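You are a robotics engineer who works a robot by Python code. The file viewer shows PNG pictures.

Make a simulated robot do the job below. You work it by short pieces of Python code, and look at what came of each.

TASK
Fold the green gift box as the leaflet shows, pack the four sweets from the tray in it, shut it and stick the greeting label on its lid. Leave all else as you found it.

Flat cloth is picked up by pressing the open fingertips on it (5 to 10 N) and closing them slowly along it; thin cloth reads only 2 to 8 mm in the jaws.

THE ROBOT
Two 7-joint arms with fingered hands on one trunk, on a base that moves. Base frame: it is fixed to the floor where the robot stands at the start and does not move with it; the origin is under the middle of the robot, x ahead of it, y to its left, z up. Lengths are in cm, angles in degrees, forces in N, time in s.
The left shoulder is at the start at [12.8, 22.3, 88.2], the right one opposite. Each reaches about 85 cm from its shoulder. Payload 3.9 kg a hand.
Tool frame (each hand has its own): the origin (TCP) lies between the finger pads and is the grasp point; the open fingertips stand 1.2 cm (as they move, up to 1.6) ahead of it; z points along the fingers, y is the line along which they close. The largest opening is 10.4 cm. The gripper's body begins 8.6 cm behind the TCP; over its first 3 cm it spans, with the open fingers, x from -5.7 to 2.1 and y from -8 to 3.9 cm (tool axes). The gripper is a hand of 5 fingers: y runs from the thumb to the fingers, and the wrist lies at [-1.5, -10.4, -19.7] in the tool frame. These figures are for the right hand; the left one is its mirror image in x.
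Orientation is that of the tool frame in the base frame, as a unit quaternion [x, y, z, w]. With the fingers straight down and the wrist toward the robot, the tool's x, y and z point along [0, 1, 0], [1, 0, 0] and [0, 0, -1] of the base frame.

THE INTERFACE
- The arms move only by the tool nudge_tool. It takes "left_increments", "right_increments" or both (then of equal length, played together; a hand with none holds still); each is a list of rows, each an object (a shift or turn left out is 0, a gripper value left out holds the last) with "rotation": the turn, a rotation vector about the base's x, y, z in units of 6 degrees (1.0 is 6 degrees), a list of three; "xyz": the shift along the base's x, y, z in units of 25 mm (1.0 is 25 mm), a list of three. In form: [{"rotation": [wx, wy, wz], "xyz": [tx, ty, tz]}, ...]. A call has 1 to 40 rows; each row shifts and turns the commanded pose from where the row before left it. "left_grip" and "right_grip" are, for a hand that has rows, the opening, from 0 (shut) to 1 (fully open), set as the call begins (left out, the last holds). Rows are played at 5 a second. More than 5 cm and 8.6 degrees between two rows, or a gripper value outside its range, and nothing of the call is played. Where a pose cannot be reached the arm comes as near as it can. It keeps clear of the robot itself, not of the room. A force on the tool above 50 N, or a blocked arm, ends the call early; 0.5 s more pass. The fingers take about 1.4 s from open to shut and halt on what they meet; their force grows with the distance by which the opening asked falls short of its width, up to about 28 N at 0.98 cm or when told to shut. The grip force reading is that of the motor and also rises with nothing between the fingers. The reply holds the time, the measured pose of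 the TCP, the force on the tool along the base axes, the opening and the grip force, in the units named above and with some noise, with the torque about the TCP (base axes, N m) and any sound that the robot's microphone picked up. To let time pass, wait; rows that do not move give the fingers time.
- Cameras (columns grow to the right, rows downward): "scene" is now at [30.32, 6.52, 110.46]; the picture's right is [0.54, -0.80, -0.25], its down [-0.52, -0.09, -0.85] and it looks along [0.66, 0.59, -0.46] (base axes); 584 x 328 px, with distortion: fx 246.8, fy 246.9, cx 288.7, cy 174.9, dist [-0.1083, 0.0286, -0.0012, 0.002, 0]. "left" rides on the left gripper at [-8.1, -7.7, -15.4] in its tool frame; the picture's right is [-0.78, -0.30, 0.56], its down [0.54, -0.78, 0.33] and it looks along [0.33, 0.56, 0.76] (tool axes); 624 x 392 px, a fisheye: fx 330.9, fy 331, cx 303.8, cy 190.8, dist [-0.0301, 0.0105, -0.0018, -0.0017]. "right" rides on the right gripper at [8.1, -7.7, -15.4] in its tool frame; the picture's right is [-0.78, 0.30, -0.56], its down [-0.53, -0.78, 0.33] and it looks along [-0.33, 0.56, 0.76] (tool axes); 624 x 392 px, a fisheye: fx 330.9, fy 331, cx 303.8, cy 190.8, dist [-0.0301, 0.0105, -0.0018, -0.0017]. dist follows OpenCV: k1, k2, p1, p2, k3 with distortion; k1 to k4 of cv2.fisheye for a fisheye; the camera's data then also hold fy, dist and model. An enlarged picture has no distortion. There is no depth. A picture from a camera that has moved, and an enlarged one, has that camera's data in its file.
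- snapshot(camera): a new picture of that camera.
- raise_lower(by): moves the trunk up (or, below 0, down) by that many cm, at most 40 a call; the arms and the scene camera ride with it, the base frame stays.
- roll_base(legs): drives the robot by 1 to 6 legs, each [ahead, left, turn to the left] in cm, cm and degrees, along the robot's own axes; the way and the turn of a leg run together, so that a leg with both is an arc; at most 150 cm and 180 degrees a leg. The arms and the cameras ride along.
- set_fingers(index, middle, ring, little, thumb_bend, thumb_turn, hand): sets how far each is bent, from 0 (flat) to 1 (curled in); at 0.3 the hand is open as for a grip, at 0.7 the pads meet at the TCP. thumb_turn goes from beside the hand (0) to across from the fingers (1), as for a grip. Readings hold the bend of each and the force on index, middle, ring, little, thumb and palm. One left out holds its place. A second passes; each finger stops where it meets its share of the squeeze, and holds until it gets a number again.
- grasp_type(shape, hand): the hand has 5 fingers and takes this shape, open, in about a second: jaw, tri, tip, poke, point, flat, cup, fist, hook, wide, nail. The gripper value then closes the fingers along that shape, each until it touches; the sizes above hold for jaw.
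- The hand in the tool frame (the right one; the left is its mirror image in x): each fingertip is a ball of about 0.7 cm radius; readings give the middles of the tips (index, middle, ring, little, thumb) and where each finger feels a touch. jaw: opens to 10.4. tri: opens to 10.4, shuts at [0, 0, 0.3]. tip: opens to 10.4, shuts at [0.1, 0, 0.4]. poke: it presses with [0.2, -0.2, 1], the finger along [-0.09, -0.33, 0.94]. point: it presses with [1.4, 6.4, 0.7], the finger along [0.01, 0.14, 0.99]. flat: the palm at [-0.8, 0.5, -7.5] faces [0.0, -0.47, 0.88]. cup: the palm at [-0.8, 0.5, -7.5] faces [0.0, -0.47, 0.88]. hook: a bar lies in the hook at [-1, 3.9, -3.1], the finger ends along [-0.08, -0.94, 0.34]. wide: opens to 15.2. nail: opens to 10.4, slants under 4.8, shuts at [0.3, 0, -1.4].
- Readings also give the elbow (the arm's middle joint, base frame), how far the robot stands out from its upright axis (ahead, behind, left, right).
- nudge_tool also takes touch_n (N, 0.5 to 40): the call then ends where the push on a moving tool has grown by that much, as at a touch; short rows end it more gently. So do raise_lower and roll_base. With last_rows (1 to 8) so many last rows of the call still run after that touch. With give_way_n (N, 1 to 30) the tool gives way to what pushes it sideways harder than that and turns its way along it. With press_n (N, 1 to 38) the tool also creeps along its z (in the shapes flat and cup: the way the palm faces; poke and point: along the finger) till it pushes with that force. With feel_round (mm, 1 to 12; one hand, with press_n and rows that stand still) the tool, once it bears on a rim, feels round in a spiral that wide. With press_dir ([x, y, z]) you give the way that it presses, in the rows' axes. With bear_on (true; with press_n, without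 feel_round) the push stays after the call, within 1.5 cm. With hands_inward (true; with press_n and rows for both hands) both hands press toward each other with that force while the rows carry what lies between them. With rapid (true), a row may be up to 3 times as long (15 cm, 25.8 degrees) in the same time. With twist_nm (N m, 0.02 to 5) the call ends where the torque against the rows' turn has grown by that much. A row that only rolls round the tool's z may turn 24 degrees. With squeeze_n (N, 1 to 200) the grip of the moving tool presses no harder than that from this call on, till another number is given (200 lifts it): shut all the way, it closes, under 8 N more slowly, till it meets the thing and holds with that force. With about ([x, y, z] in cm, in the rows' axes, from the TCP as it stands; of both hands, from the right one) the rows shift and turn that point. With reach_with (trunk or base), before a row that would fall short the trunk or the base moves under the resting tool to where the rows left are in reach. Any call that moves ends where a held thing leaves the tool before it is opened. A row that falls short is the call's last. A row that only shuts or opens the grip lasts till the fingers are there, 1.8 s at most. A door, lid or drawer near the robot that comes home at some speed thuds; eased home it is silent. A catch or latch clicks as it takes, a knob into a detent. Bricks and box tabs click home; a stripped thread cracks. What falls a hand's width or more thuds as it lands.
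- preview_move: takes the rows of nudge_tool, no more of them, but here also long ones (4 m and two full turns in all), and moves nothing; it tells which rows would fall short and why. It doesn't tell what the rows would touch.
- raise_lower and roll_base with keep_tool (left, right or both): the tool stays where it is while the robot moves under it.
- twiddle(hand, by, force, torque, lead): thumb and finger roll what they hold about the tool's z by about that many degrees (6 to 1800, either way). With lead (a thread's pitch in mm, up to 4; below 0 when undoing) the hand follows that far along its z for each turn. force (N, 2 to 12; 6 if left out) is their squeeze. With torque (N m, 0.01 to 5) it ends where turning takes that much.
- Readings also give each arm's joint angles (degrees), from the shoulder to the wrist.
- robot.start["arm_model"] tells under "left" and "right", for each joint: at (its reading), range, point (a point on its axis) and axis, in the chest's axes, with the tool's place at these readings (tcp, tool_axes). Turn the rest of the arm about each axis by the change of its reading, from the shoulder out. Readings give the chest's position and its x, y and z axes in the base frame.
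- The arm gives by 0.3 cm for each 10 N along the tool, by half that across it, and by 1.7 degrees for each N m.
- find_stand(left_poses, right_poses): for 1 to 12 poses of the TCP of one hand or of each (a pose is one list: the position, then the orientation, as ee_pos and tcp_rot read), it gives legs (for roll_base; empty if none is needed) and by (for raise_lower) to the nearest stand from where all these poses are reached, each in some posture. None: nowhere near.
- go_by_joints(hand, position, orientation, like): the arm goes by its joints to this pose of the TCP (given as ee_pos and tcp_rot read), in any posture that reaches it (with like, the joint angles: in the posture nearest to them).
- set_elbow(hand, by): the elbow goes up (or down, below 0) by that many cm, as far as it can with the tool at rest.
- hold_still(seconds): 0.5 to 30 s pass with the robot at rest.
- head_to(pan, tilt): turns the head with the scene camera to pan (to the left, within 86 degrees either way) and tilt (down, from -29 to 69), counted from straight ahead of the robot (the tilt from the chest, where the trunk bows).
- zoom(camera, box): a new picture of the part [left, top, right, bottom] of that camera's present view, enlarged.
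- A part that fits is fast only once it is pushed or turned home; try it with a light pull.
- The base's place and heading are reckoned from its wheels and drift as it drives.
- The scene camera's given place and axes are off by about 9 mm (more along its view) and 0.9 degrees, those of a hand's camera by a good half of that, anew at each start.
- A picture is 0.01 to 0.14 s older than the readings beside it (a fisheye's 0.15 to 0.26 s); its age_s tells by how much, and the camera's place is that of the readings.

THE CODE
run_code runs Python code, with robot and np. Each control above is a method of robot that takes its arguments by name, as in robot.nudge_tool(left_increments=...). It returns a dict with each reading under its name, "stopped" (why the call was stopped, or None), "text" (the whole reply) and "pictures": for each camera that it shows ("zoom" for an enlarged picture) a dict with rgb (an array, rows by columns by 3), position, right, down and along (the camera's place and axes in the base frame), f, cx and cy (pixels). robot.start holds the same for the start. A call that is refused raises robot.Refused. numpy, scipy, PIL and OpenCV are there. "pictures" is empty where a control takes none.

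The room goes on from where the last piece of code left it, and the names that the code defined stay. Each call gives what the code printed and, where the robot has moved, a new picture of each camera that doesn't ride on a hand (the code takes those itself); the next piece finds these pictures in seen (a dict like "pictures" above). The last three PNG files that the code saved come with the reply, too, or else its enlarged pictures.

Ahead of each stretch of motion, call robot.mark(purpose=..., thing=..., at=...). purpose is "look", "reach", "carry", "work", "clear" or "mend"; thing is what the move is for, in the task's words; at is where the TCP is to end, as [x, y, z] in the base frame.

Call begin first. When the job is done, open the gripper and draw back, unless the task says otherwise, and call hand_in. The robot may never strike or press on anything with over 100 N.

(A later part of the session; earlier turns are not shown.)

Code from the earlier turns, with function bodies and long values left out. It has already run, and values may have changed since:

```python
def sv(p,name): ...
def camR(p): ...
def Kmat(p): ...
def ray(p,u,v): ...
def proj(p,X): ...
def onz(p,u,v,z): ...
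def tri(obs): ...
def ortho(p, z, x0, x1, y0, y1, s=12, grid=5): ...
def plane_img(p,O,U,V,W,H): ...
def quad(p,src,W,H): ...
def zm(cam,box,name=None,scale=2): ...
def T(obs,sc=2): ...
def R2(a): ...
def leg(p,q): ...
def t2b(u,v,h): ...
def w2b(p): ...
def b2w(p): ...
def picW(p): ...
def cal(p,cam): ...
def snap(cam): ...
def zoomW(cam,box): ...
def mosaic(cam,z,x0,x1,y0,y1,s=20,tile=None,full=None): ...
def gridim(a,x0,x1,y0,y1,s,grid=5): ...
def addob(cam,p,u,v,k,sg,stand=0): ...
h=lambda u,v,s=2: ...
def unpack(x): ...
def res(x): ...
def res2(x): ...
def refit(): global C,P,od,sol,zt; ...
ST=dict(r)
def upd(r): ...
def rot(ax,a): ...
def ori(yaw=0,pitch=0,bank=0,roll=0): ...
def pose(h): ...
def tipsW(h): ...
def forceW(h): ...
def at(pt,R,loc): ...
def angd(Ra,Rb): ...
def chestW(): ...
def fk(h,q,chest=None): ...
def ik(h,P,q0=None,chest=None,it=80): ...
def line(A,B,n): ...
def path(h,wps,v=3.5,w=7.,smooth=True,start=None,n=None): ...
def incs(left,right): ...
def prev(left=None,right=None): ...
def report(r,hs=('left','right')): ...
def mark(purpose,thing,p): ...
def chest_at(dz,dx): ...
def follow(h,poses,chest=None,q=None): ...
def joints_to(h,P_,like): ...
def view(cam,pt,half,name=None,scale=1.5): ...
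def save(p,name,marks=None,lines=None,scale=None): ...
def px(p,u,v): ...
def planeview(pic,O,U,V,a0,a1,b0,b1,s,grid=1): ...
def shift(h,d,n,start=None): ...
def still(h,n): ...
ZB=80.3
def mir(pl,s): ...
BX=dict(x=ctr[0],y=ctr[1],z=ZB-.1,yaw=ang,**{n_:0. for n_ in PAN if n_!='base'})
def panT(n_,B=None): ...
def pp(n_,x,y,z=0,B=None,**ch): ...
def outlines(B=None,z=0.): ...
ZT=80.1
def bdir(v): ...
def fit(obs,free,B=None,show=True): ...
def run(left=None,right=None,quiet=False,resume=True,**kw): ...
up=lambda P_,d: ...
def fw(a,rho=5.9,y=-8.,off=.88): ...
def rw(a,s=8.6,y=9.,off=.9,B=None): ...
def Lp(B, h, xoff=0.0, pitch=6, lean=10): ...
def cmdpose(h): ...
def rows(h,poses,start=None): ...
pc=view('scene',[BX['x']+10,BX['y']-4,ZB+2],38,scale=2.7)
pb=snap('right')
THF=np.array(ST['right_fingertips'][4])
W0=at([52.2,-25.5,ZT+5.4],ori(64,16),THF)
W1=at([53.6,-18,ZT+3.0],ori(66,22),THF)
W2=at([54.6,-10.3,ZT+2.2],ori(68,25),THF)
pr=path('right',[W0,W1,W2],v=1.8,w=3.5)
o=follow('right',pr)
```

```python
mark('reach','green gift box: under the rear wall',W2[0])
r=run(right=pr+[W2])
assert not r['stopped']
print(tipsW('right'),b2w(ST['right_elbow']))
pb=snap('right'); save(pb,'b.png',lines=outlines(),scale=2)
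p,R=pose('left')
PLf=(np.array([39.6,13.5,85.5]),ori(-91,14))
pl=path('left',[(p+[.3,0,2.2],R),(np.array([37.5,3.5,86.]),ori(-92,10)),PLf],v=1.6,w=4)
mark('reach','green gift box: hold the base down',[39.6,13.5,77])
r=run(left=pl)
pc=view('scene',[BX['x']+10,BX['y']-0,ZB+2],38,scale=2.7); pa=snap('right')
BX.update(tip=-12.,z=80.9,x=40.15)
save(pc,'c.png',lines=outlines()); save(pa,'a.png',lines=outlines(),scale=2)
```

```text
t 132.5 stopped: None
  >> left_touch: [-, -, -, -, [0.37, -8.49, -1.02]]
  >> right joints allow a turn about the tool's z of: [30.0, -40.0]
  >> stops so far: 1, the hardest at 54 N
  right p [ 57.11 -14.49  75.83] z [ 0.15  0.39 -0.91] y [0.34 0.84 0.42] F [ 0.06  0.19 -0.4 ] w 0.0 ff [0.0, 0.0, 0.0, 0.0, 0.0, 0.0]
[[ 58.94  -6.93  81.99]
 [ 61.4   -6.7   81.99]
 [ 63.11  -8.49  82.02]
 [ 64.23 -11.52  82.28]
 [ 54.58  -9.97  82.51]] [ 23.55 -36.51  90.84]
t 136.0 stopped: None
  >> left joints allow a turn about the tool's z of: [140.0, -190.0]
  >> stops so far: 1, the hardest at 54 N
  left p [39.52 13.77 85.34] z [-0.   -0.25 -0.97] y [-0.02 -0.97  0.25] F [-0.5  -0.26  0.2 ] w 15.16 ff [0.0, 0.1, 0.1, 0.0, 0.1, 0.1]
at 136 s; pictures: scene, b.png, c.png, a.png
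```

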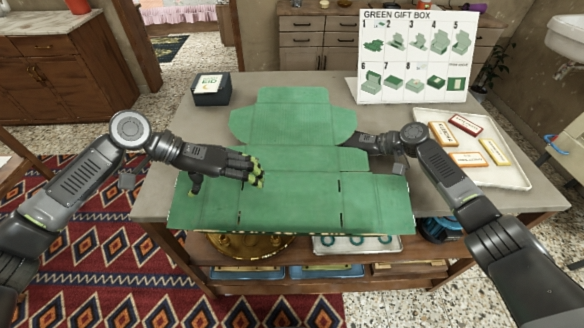

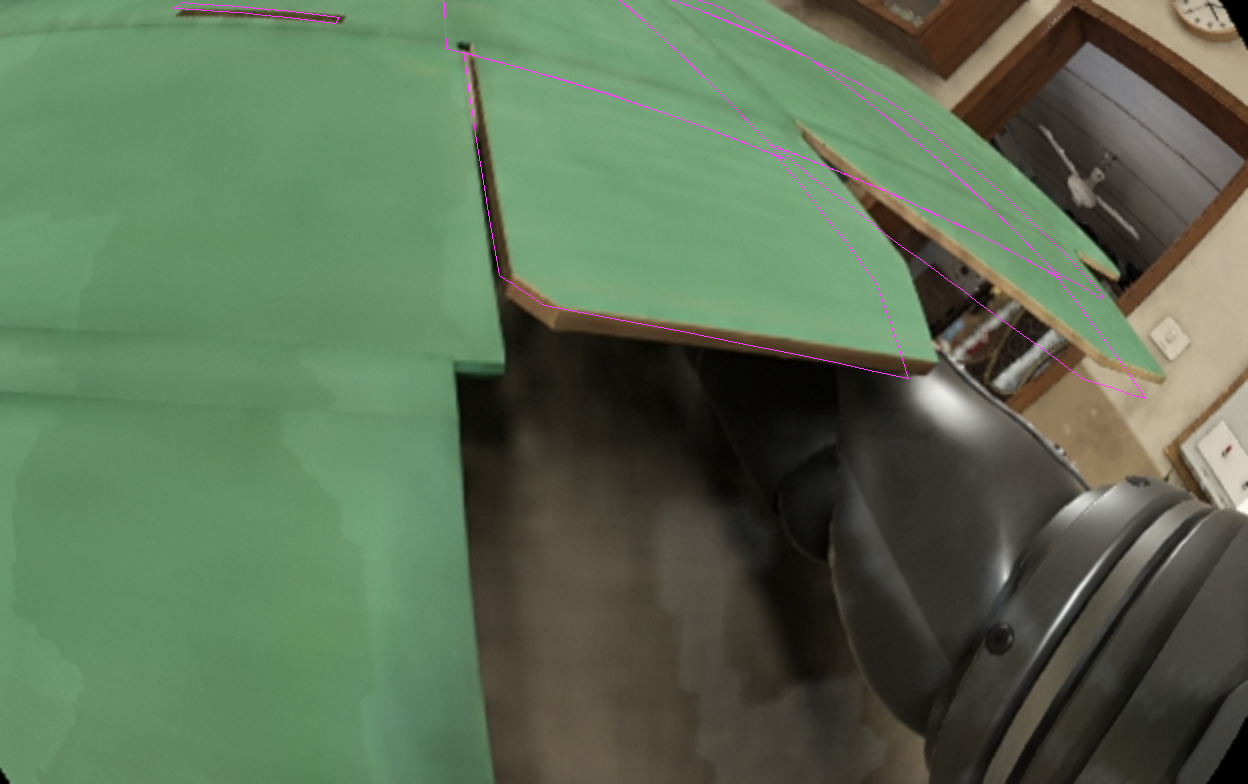

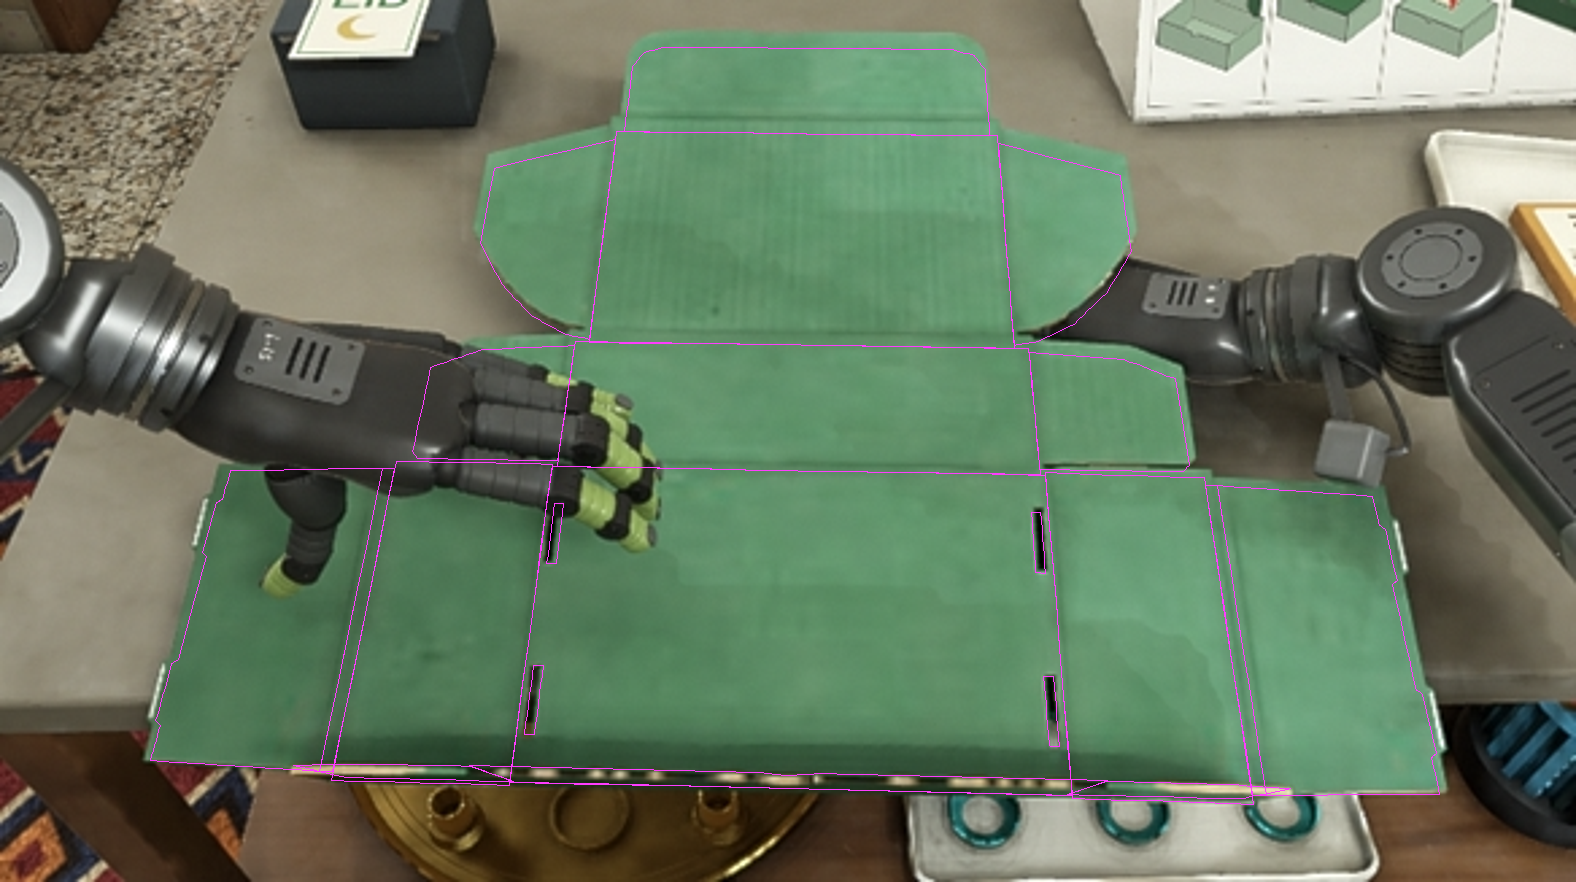

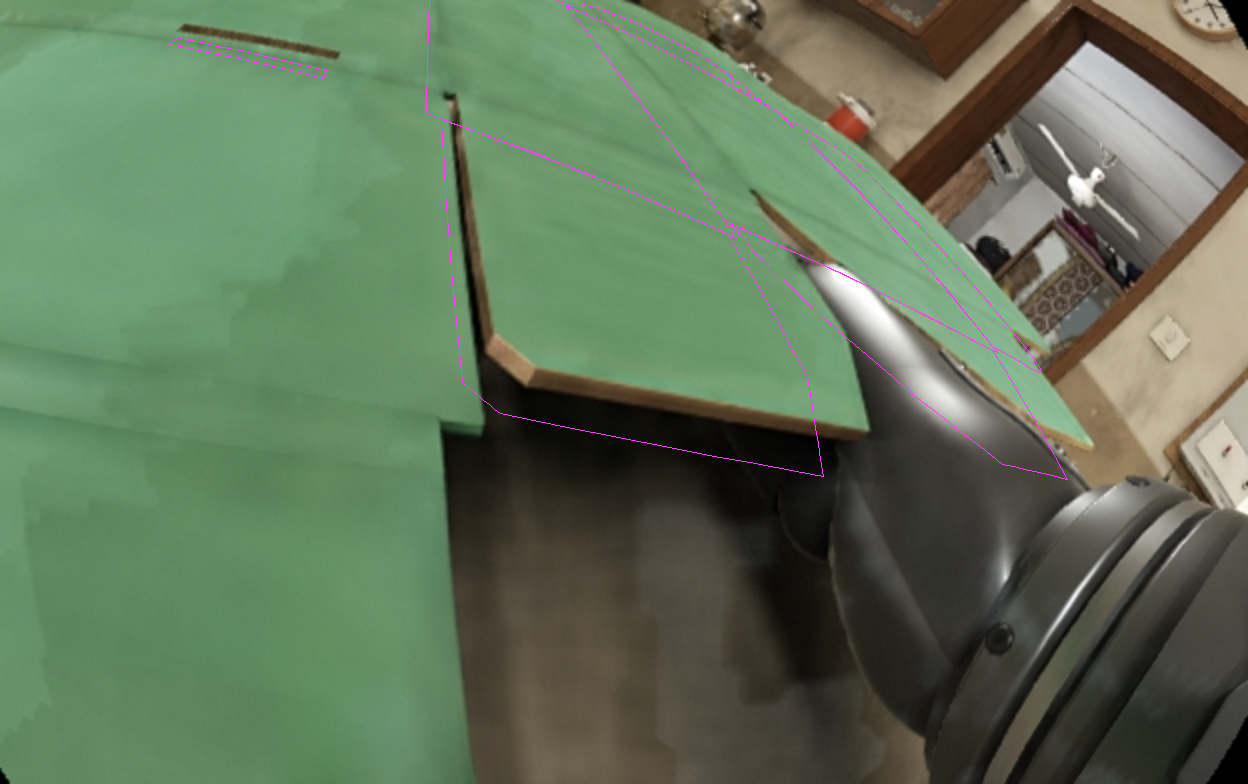

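```python
r=upd(robot.grasp_type(shape='flat',hand='left'))
THL=THF*[-1,1,1]
Bf=dict(BX,x=40.3,y=-.5,z=80.2,tip=0,yaw=-2.35,rear=0,lid=0,sideR=0)
Rh=rot('z',Bf['yaw']-2)@rot('y',1.5)@ori(-90,26)
H0=at(pp('base',-6.6,9,1.2,B=Bf),Rh,THL)
pl=path('left',[up(H0,[.3,0,3.2]),H0],v=1.2,w=3)
o=follow('left',pl)[-1]; print(np.round(o[0]),o[3][3],o[3][5]); print((H0[0]+(np.array(ST['right_fingertips'])*[-1,1,1])@H0[1].T).round(1))
prev(left=pl)
```

```text
[ 36.  37. -34.  87. 106. -75. -75.] [13.28 40.82 86.45] [41.35 29.45 87.66]
[[36.6  4.1 80.9]
 [38.7  2.8 80.9]
 [41.   3.7 80.8]
 [43.4  5.9 81. ]
 [34.   8.8 81.4]]
PREVIEW every row is in reach
left fingertips at the last pose, as now bent (base frame): [[89.9, -2.8, 80.8], [90.4, -0.3, 80.7], [89.0, 1.5, 80.6], [86.1, 3.1, 80.7], [85.9, -7.9, 80.9]]
at 137 s; pictures: scene
```

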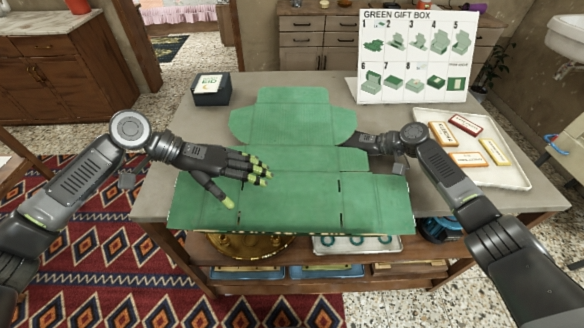

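```python
H1=up(H0,[0,0,.45]); pl=path('left',[up(H0,[.3,0,3.2]),H1],v=1.2,w=3)
mark('work','green gift box: hold the base down',H0[0])
r=run(left=pl,quiet=True); assert not r['stopped']
r=run(left=still('left',5),press_n=24,press_dir=[0,0,-1],bear_on=True)
print(tipsW('left'),forceW('right'),ST['right_finger forces'],b2w(ST['left_elbow']))
BX.update(Bf); BX['rear']=25.
pc=view('scene',[BX['x']+10,BX['y']-0,ZB+2],38,scale=2.7); pa=snap('right')
save(pc,'c.png',lines=outlines()); save(pa,'a.png',lines=outlines(),scale=2)
```

```text
t 141.2 stopped: None
  >> left_mean force: [-0.33, 0.13, 13.47]
  >> left_still pressing with: 24
  >> left_touch: [[-1.13, 9.59, -2.12], [1.1, 10.66, -1.56], [3.26, 9.63, -2.21], [5.64, 7.42, -3.39], [-1.96, -0.07, -6.93]]
  >> right_mean force: [0.05, -0.03, -3.88]
  >> right_touch: [[1.26, 3.44, -8.49], -, -, -, [1.89, -0.12, -9.65]]
  >> left joints allow a turn about the tool's z of: [120.0, -50.0]
  >> stops so far: 1, the hardest at 54 N
  left p [38.4  11.36 74.22] z [-0.04 -0.47 -0.88] y [-0.07 -0.88  0.47] F [ 0.02  1.36 19.9 ] w 0.01 ff [2.4, 0.9, 4.3, 6.5, 5.4, 0.1]
[[36.63  4.17 81.13]
 [38.82  2.73 81.22]
 [41.16  3.6  81.17]
 [43.67  5.96 81.07]
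 [34.02  8.83 81.06]] [-0.6  -0.23 -4.1 ] [2.3, 0.0, 0.1, 0.0, 0.7, 2.4] [15.98 42.54 88.45]
at 142 s; pictures: scene, c.png, a.png
```

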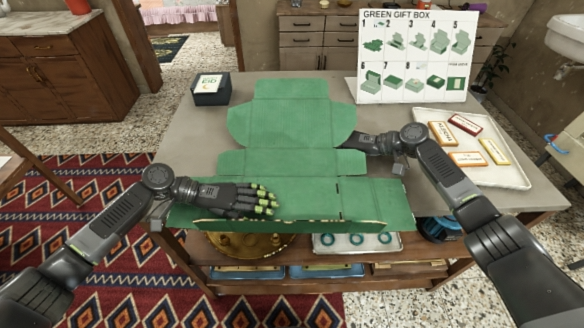

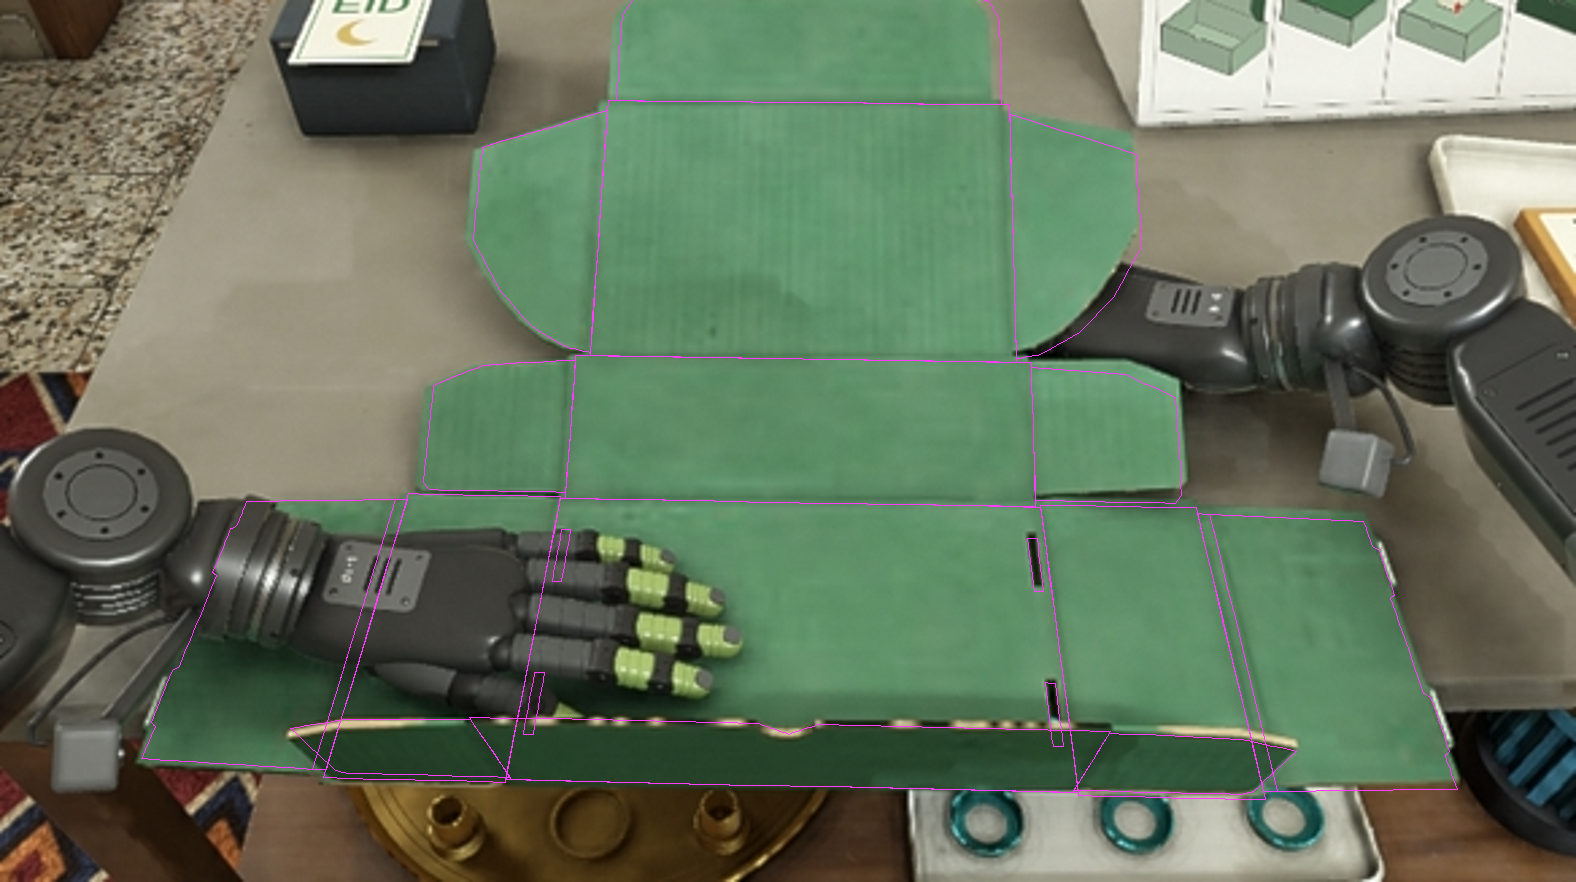

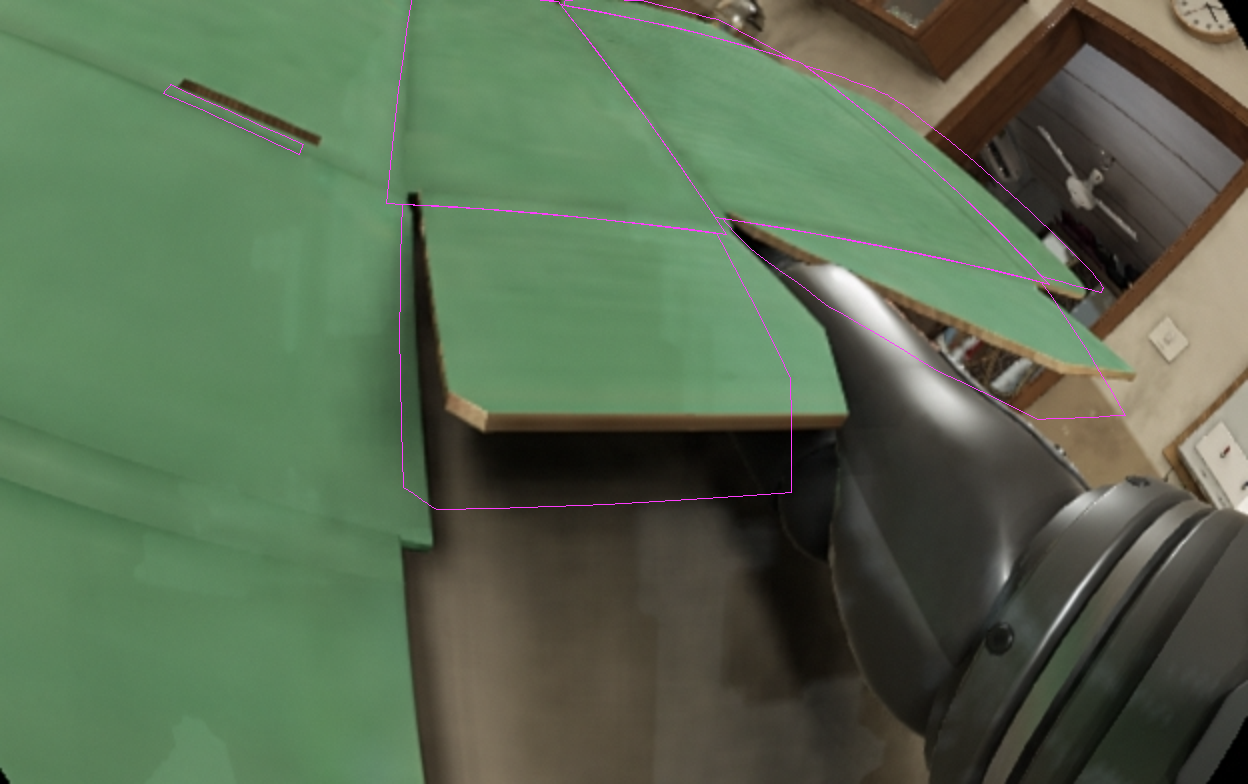

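```python
THF=np.array(ST['right_fingertips'][4])
A=np.linspace(31,141,17)
def Rr(a): return ori(np.interp(a,[25,45,70,95,141],[68,78,88,94,94]),np.interp(a,[25,60,141],[25,24,22]))
arc=[at(rw(a,s=7.0,y=np.interp(a,[25,80],[-9,-8]),off=.92),Rr(a),THF) for a in A]
print(tipsW('right')[4],arc[0][0]+arc[0][1]@THF)
o=follow('right',arc); print([int(x[0][3]) for x in o],[round(x[1],1) for x in o][-1],o[-1][3][3])
prev(right=arc)
mark('work','green gift box: fold the rear wall up',arc[-1][0])
r=run(right=line(pose('right'),arc[0],2)+arc[1:10]+[arc[9]]*2)
BX['rear']=float(A[9]); print(A[9],forceW('left'))
pc=view('scene',[BX['x']+6,BX['y']-0,ZB+8],42,scale=2.7); pa=snap('right')
save(pc,'c.png',lines=outlines()); save(pa,'a.png',lines=outlines(),scale=2)
```

```text
[ 54.44 -10.02  82.31] [ 54.34 -10.02  83.04]
[51, 48, 45, 44, 43, 42, 42, 44, 46, 47, 51, 55, 58, 61, 63, 66, 67] 0.0 [ 21.03 -37.82  90.81]
PREVIEW every row is in reach
right fingertips at the last pose, as now bent (base frame): [[95.0, 8.5, 85.0], [93.2, 10.1, 84.8], [93.3, 12.5, 84.9], [94.7, 15.4, 85.2], [100.2, 7.5, 85.6]]
t 145.0 stopped: None
  >> left_mean force: [0.8, -1.18, 22.37]
  >> left_still pressing with: 24
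  >> left_touch: [[-1.21, 9.48, -2.02], [1.01, 10.42, -1.43], [3.17, 9.49, -1.98], [5.42, 7.34, -3.24], [-2.34, 0.22, -6.75]]
  >> right_mean force: [-0.53, 2.75, -1.25]
  >> right_touch: [-, -, -, -, [4.81, 6.33, -4.85]]
  >> right joints allow a turn about the tool's z of: [250.0, -40.0]
  >> stops so far: 1, the hardest at 54 N
  right p [ 53.02 -12.18  80.99] z [-0.02  0.39 -0.92] y [-0.05  0.92  0.39] F [ 2.62  0.31 -0.2 ] w 0.0 ff [0.0, 0.0, 0.0, 0.1, 2.9, 0.0]
92.875 [-0.05 -1.46 22.4 ]
at 145 s; pictures: scene, c.png, a.png
```

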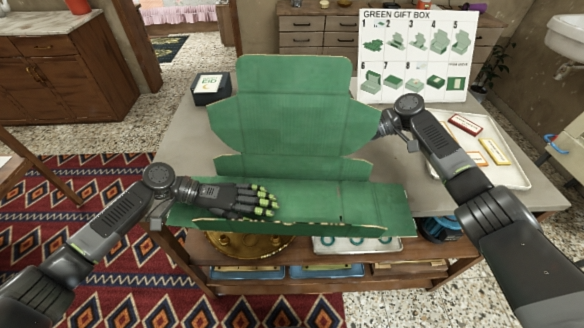

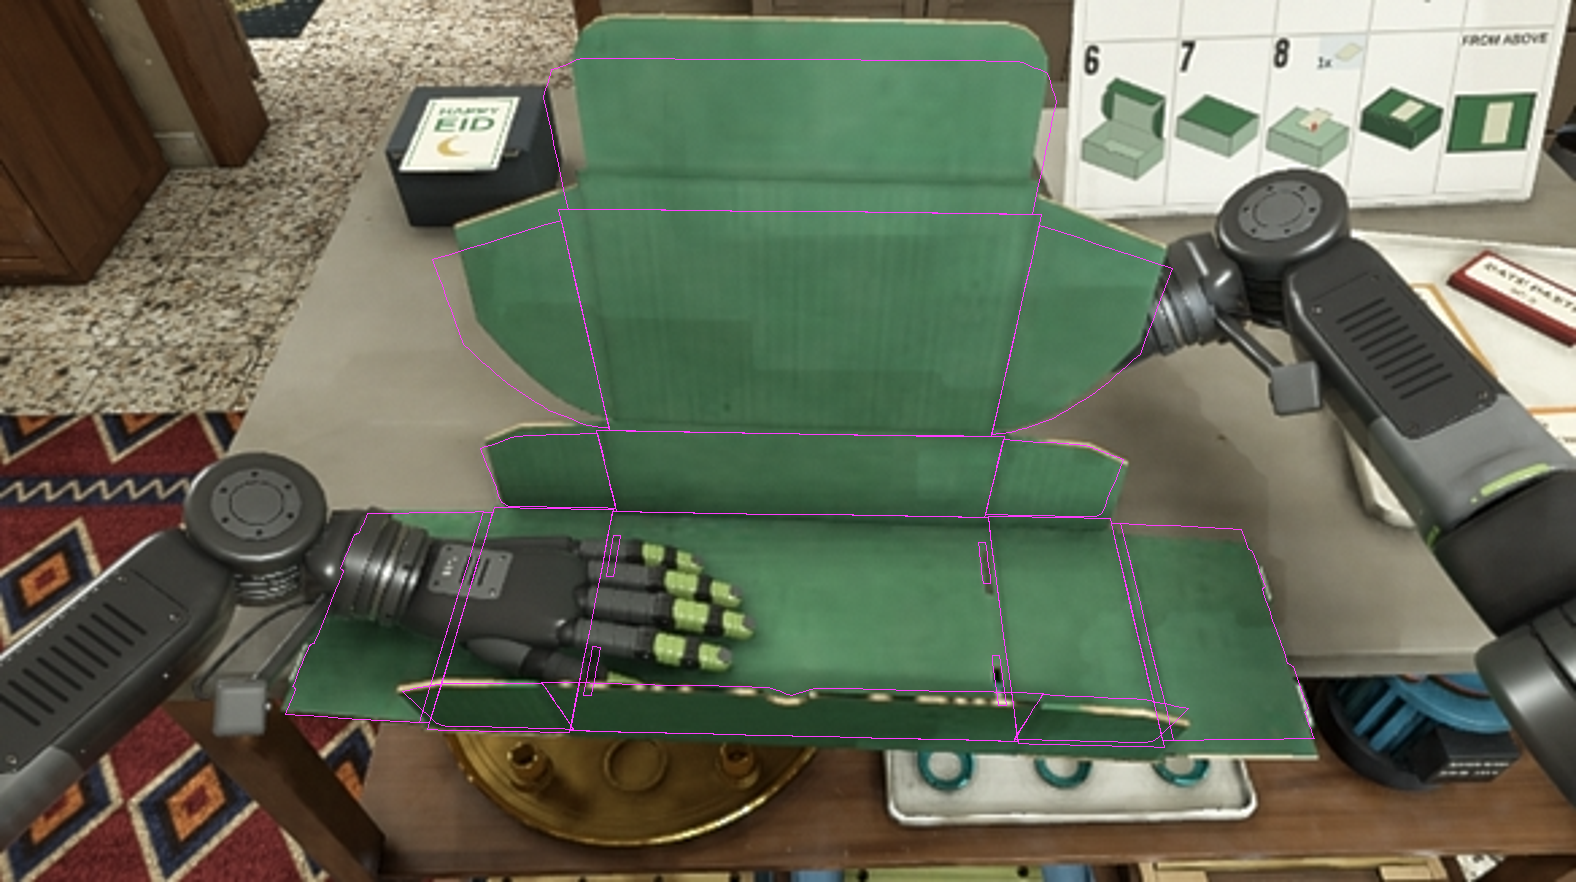

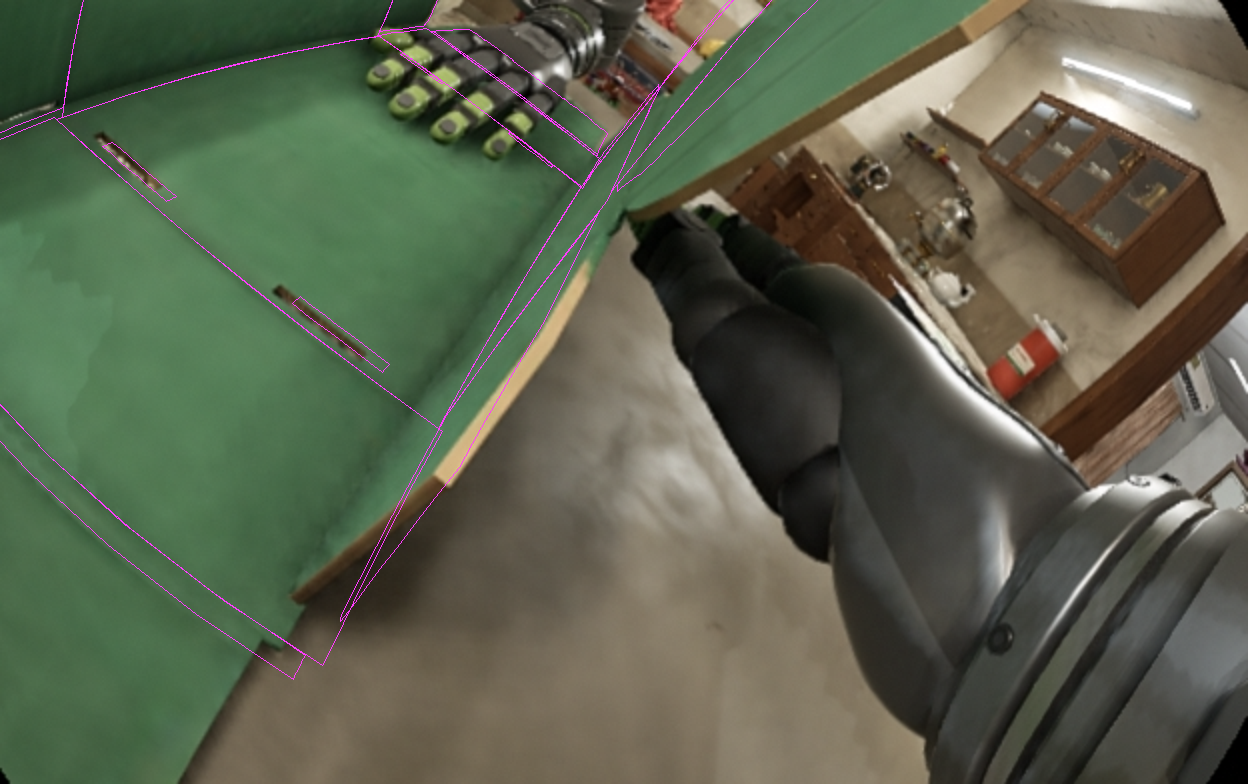

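```python
fit([(px(pc,1316,757),'inR',-7.3,-28.1,.1),(px(pc,283,708),'inL',-7.3,28.1,.1),(px(pa,134,164),'base',-4.15,-11.52,.1),(px(pa,322,324),'base',4.15,-11.52,.1),(px(pc,577,178),'lid',30.9,11.15,.1),(px(pc,1033,181),'lid',30.9,-11.15,.1),(px(pa,622,213),'lid',15.75,-11.15,0)],['x','y','yaw','rear','lid'])
A=np.linspace(97,144,8)
arc=[at(rw(a,s=7.0,y=-8,off=.92),Rr(a),THF) for a in A]
mark('work','green gift box: fold the rear wall up',arc[-1][0])
r=run(right=arc+[arc[-1]]*4)
BX['rear']=143.
pc=view('scene',[BX['x']-2,BX['y']-0,ZB+8],34,scale=2.7); pa=snap('right')
save(pc,'c.png',lines=outlines()); save(pa,'a.png',lines=outlines(),scale=2)
```

```text
{'x': 39.99, 'y': -0.41, 'yaw': -3.7, 'rear': 84.99, 'lid': -0.9} res [0.14 0.01 0.2  0.08 0.25 0.23 0.27]
t 147.9 stopped: None
  >> left_mean force: [0.39, -0.33, 22.8]
  >> left_still pressing with: 24
  >> left_touch: [[-1.23, 9.38, -1.97], [1.03, 10.39, -1.54], [3.18, 9.63, -1.94], [5.49, 7.34, -3.22], [-2.4, 0.04, -6.8]]
  >> right_mean force: [0.07, 6.4, 5.41]
  >> right_touch: [-, -, -, -, [4.71, 5.86, -3.97]]
  >> right joints allow a turn about the tool's z of: [220.0, -110.0]
  >> stops so far: 1, the hardest at 54 N
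  right p [ 46.28 -11.94  79.03] z [-0.05  0.39 -0.92] y [-0.06  0.92  0.39] F [ 4.91 -0.74  6.2 ] w 0.0 ff [0.0, 0.1, 0.0, 0.1, 8.5, 0.0]
at 148 s; pictures: scene, c.png, a.png
```

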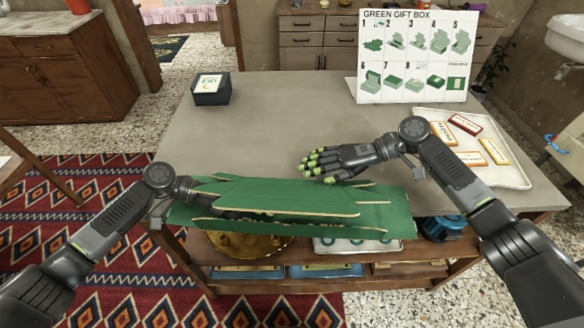

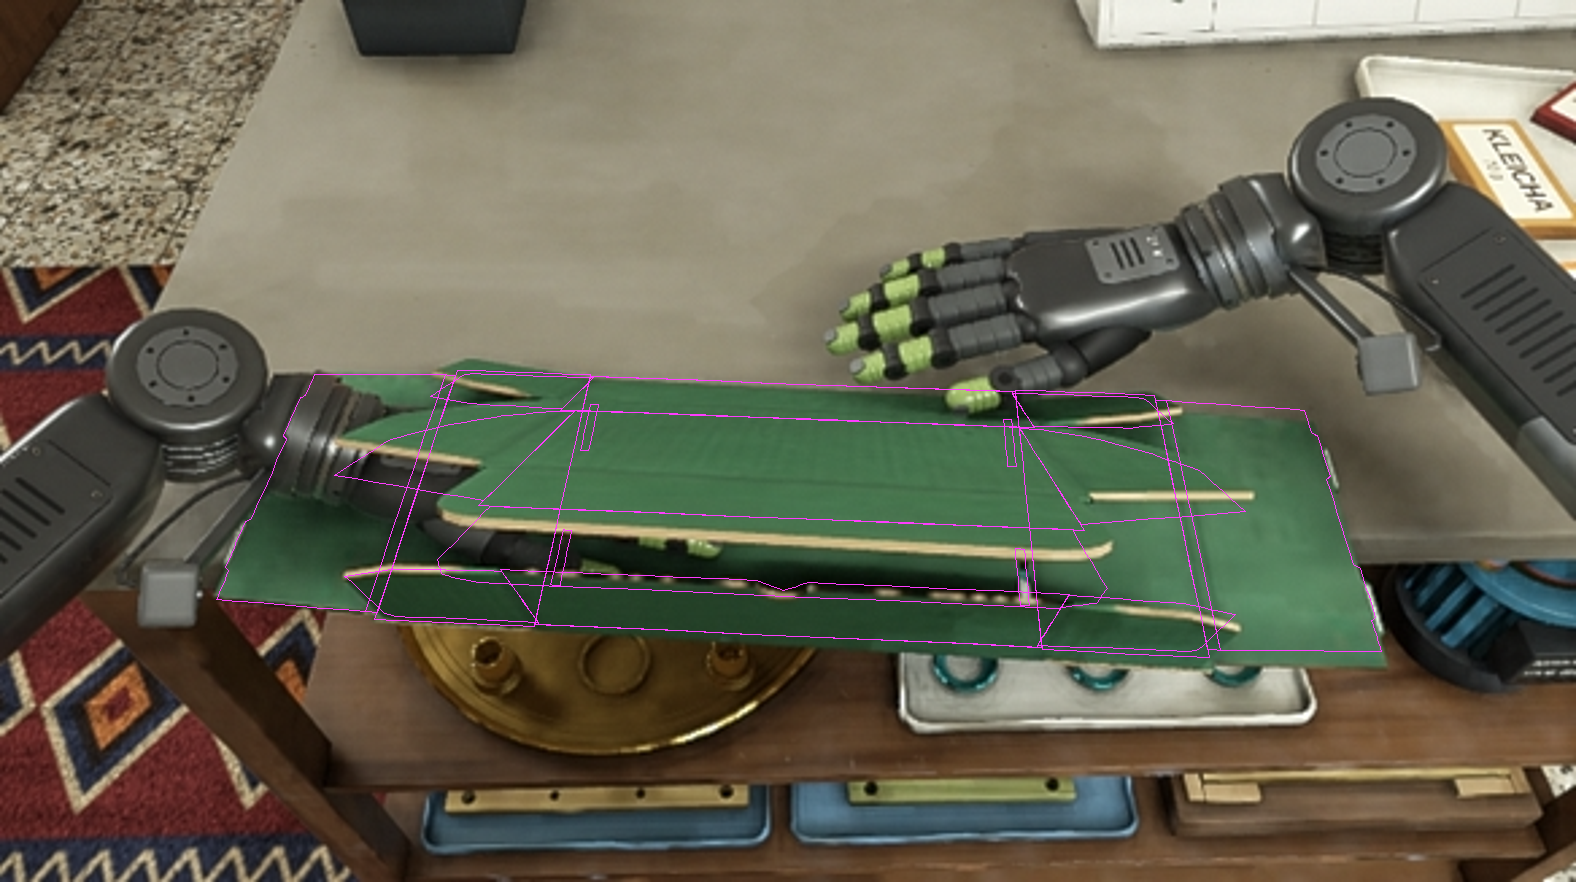

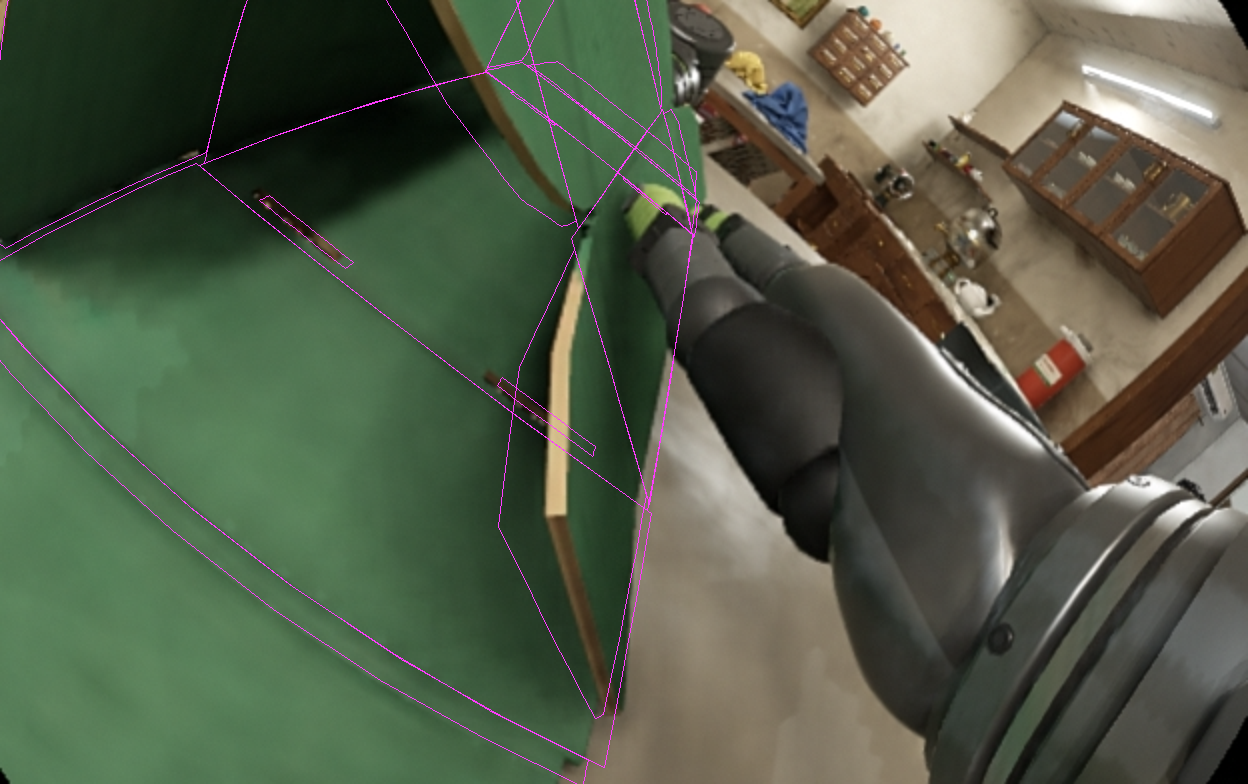

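```python
A=np.linspace(136,66,9)
back=[at(rw(a,s=7.0,y=-8,off=.92),Rr(max(a,85)),THF) for a in A]
mark('clear','green gift box: rear wall',back[-1][0])
r=run(right=back+[back[-1]])
BX['rear']=85.
pc=view('scene',[BX['x']+6,BX['y']-0,ZB+8],42,scale=2.7); pa=snap('right'); pb=snap('left')
save(pc,'c.png',lines=outlines()); save(pa,'a.png',lines=outlines(),scale=2); save(pb,'b.png',lines=outlines(),scale=2)
```

```text
t 150.5 stopped: None
  >> left_still pressing with: 24
  >> left_touch: [[-1.17, 9.39, -1.9], [1.22, 10.38, -1.57], [3.42, 9.53, -2.01], [5.45, 7.39, -3.16], [-2.32, 0.09, -6.77]]
  >> right joints allow a turn about the tool's z of: [230.0, -20.0]
  >> stops so far: 1, the hardest at 54 N
  right p [ 55.1  -12.7   79.04] z [ 0.01  0.38 -0.93] y [-0.03  0.93  0.38] F [-0.35  0.22  1.1 ] w 0.0 ff [0.0, 0.0, 0.0, 0.0, 0.0, 0.1]
at 150 s; pictures: scene, c.png, a.png, b.png
```

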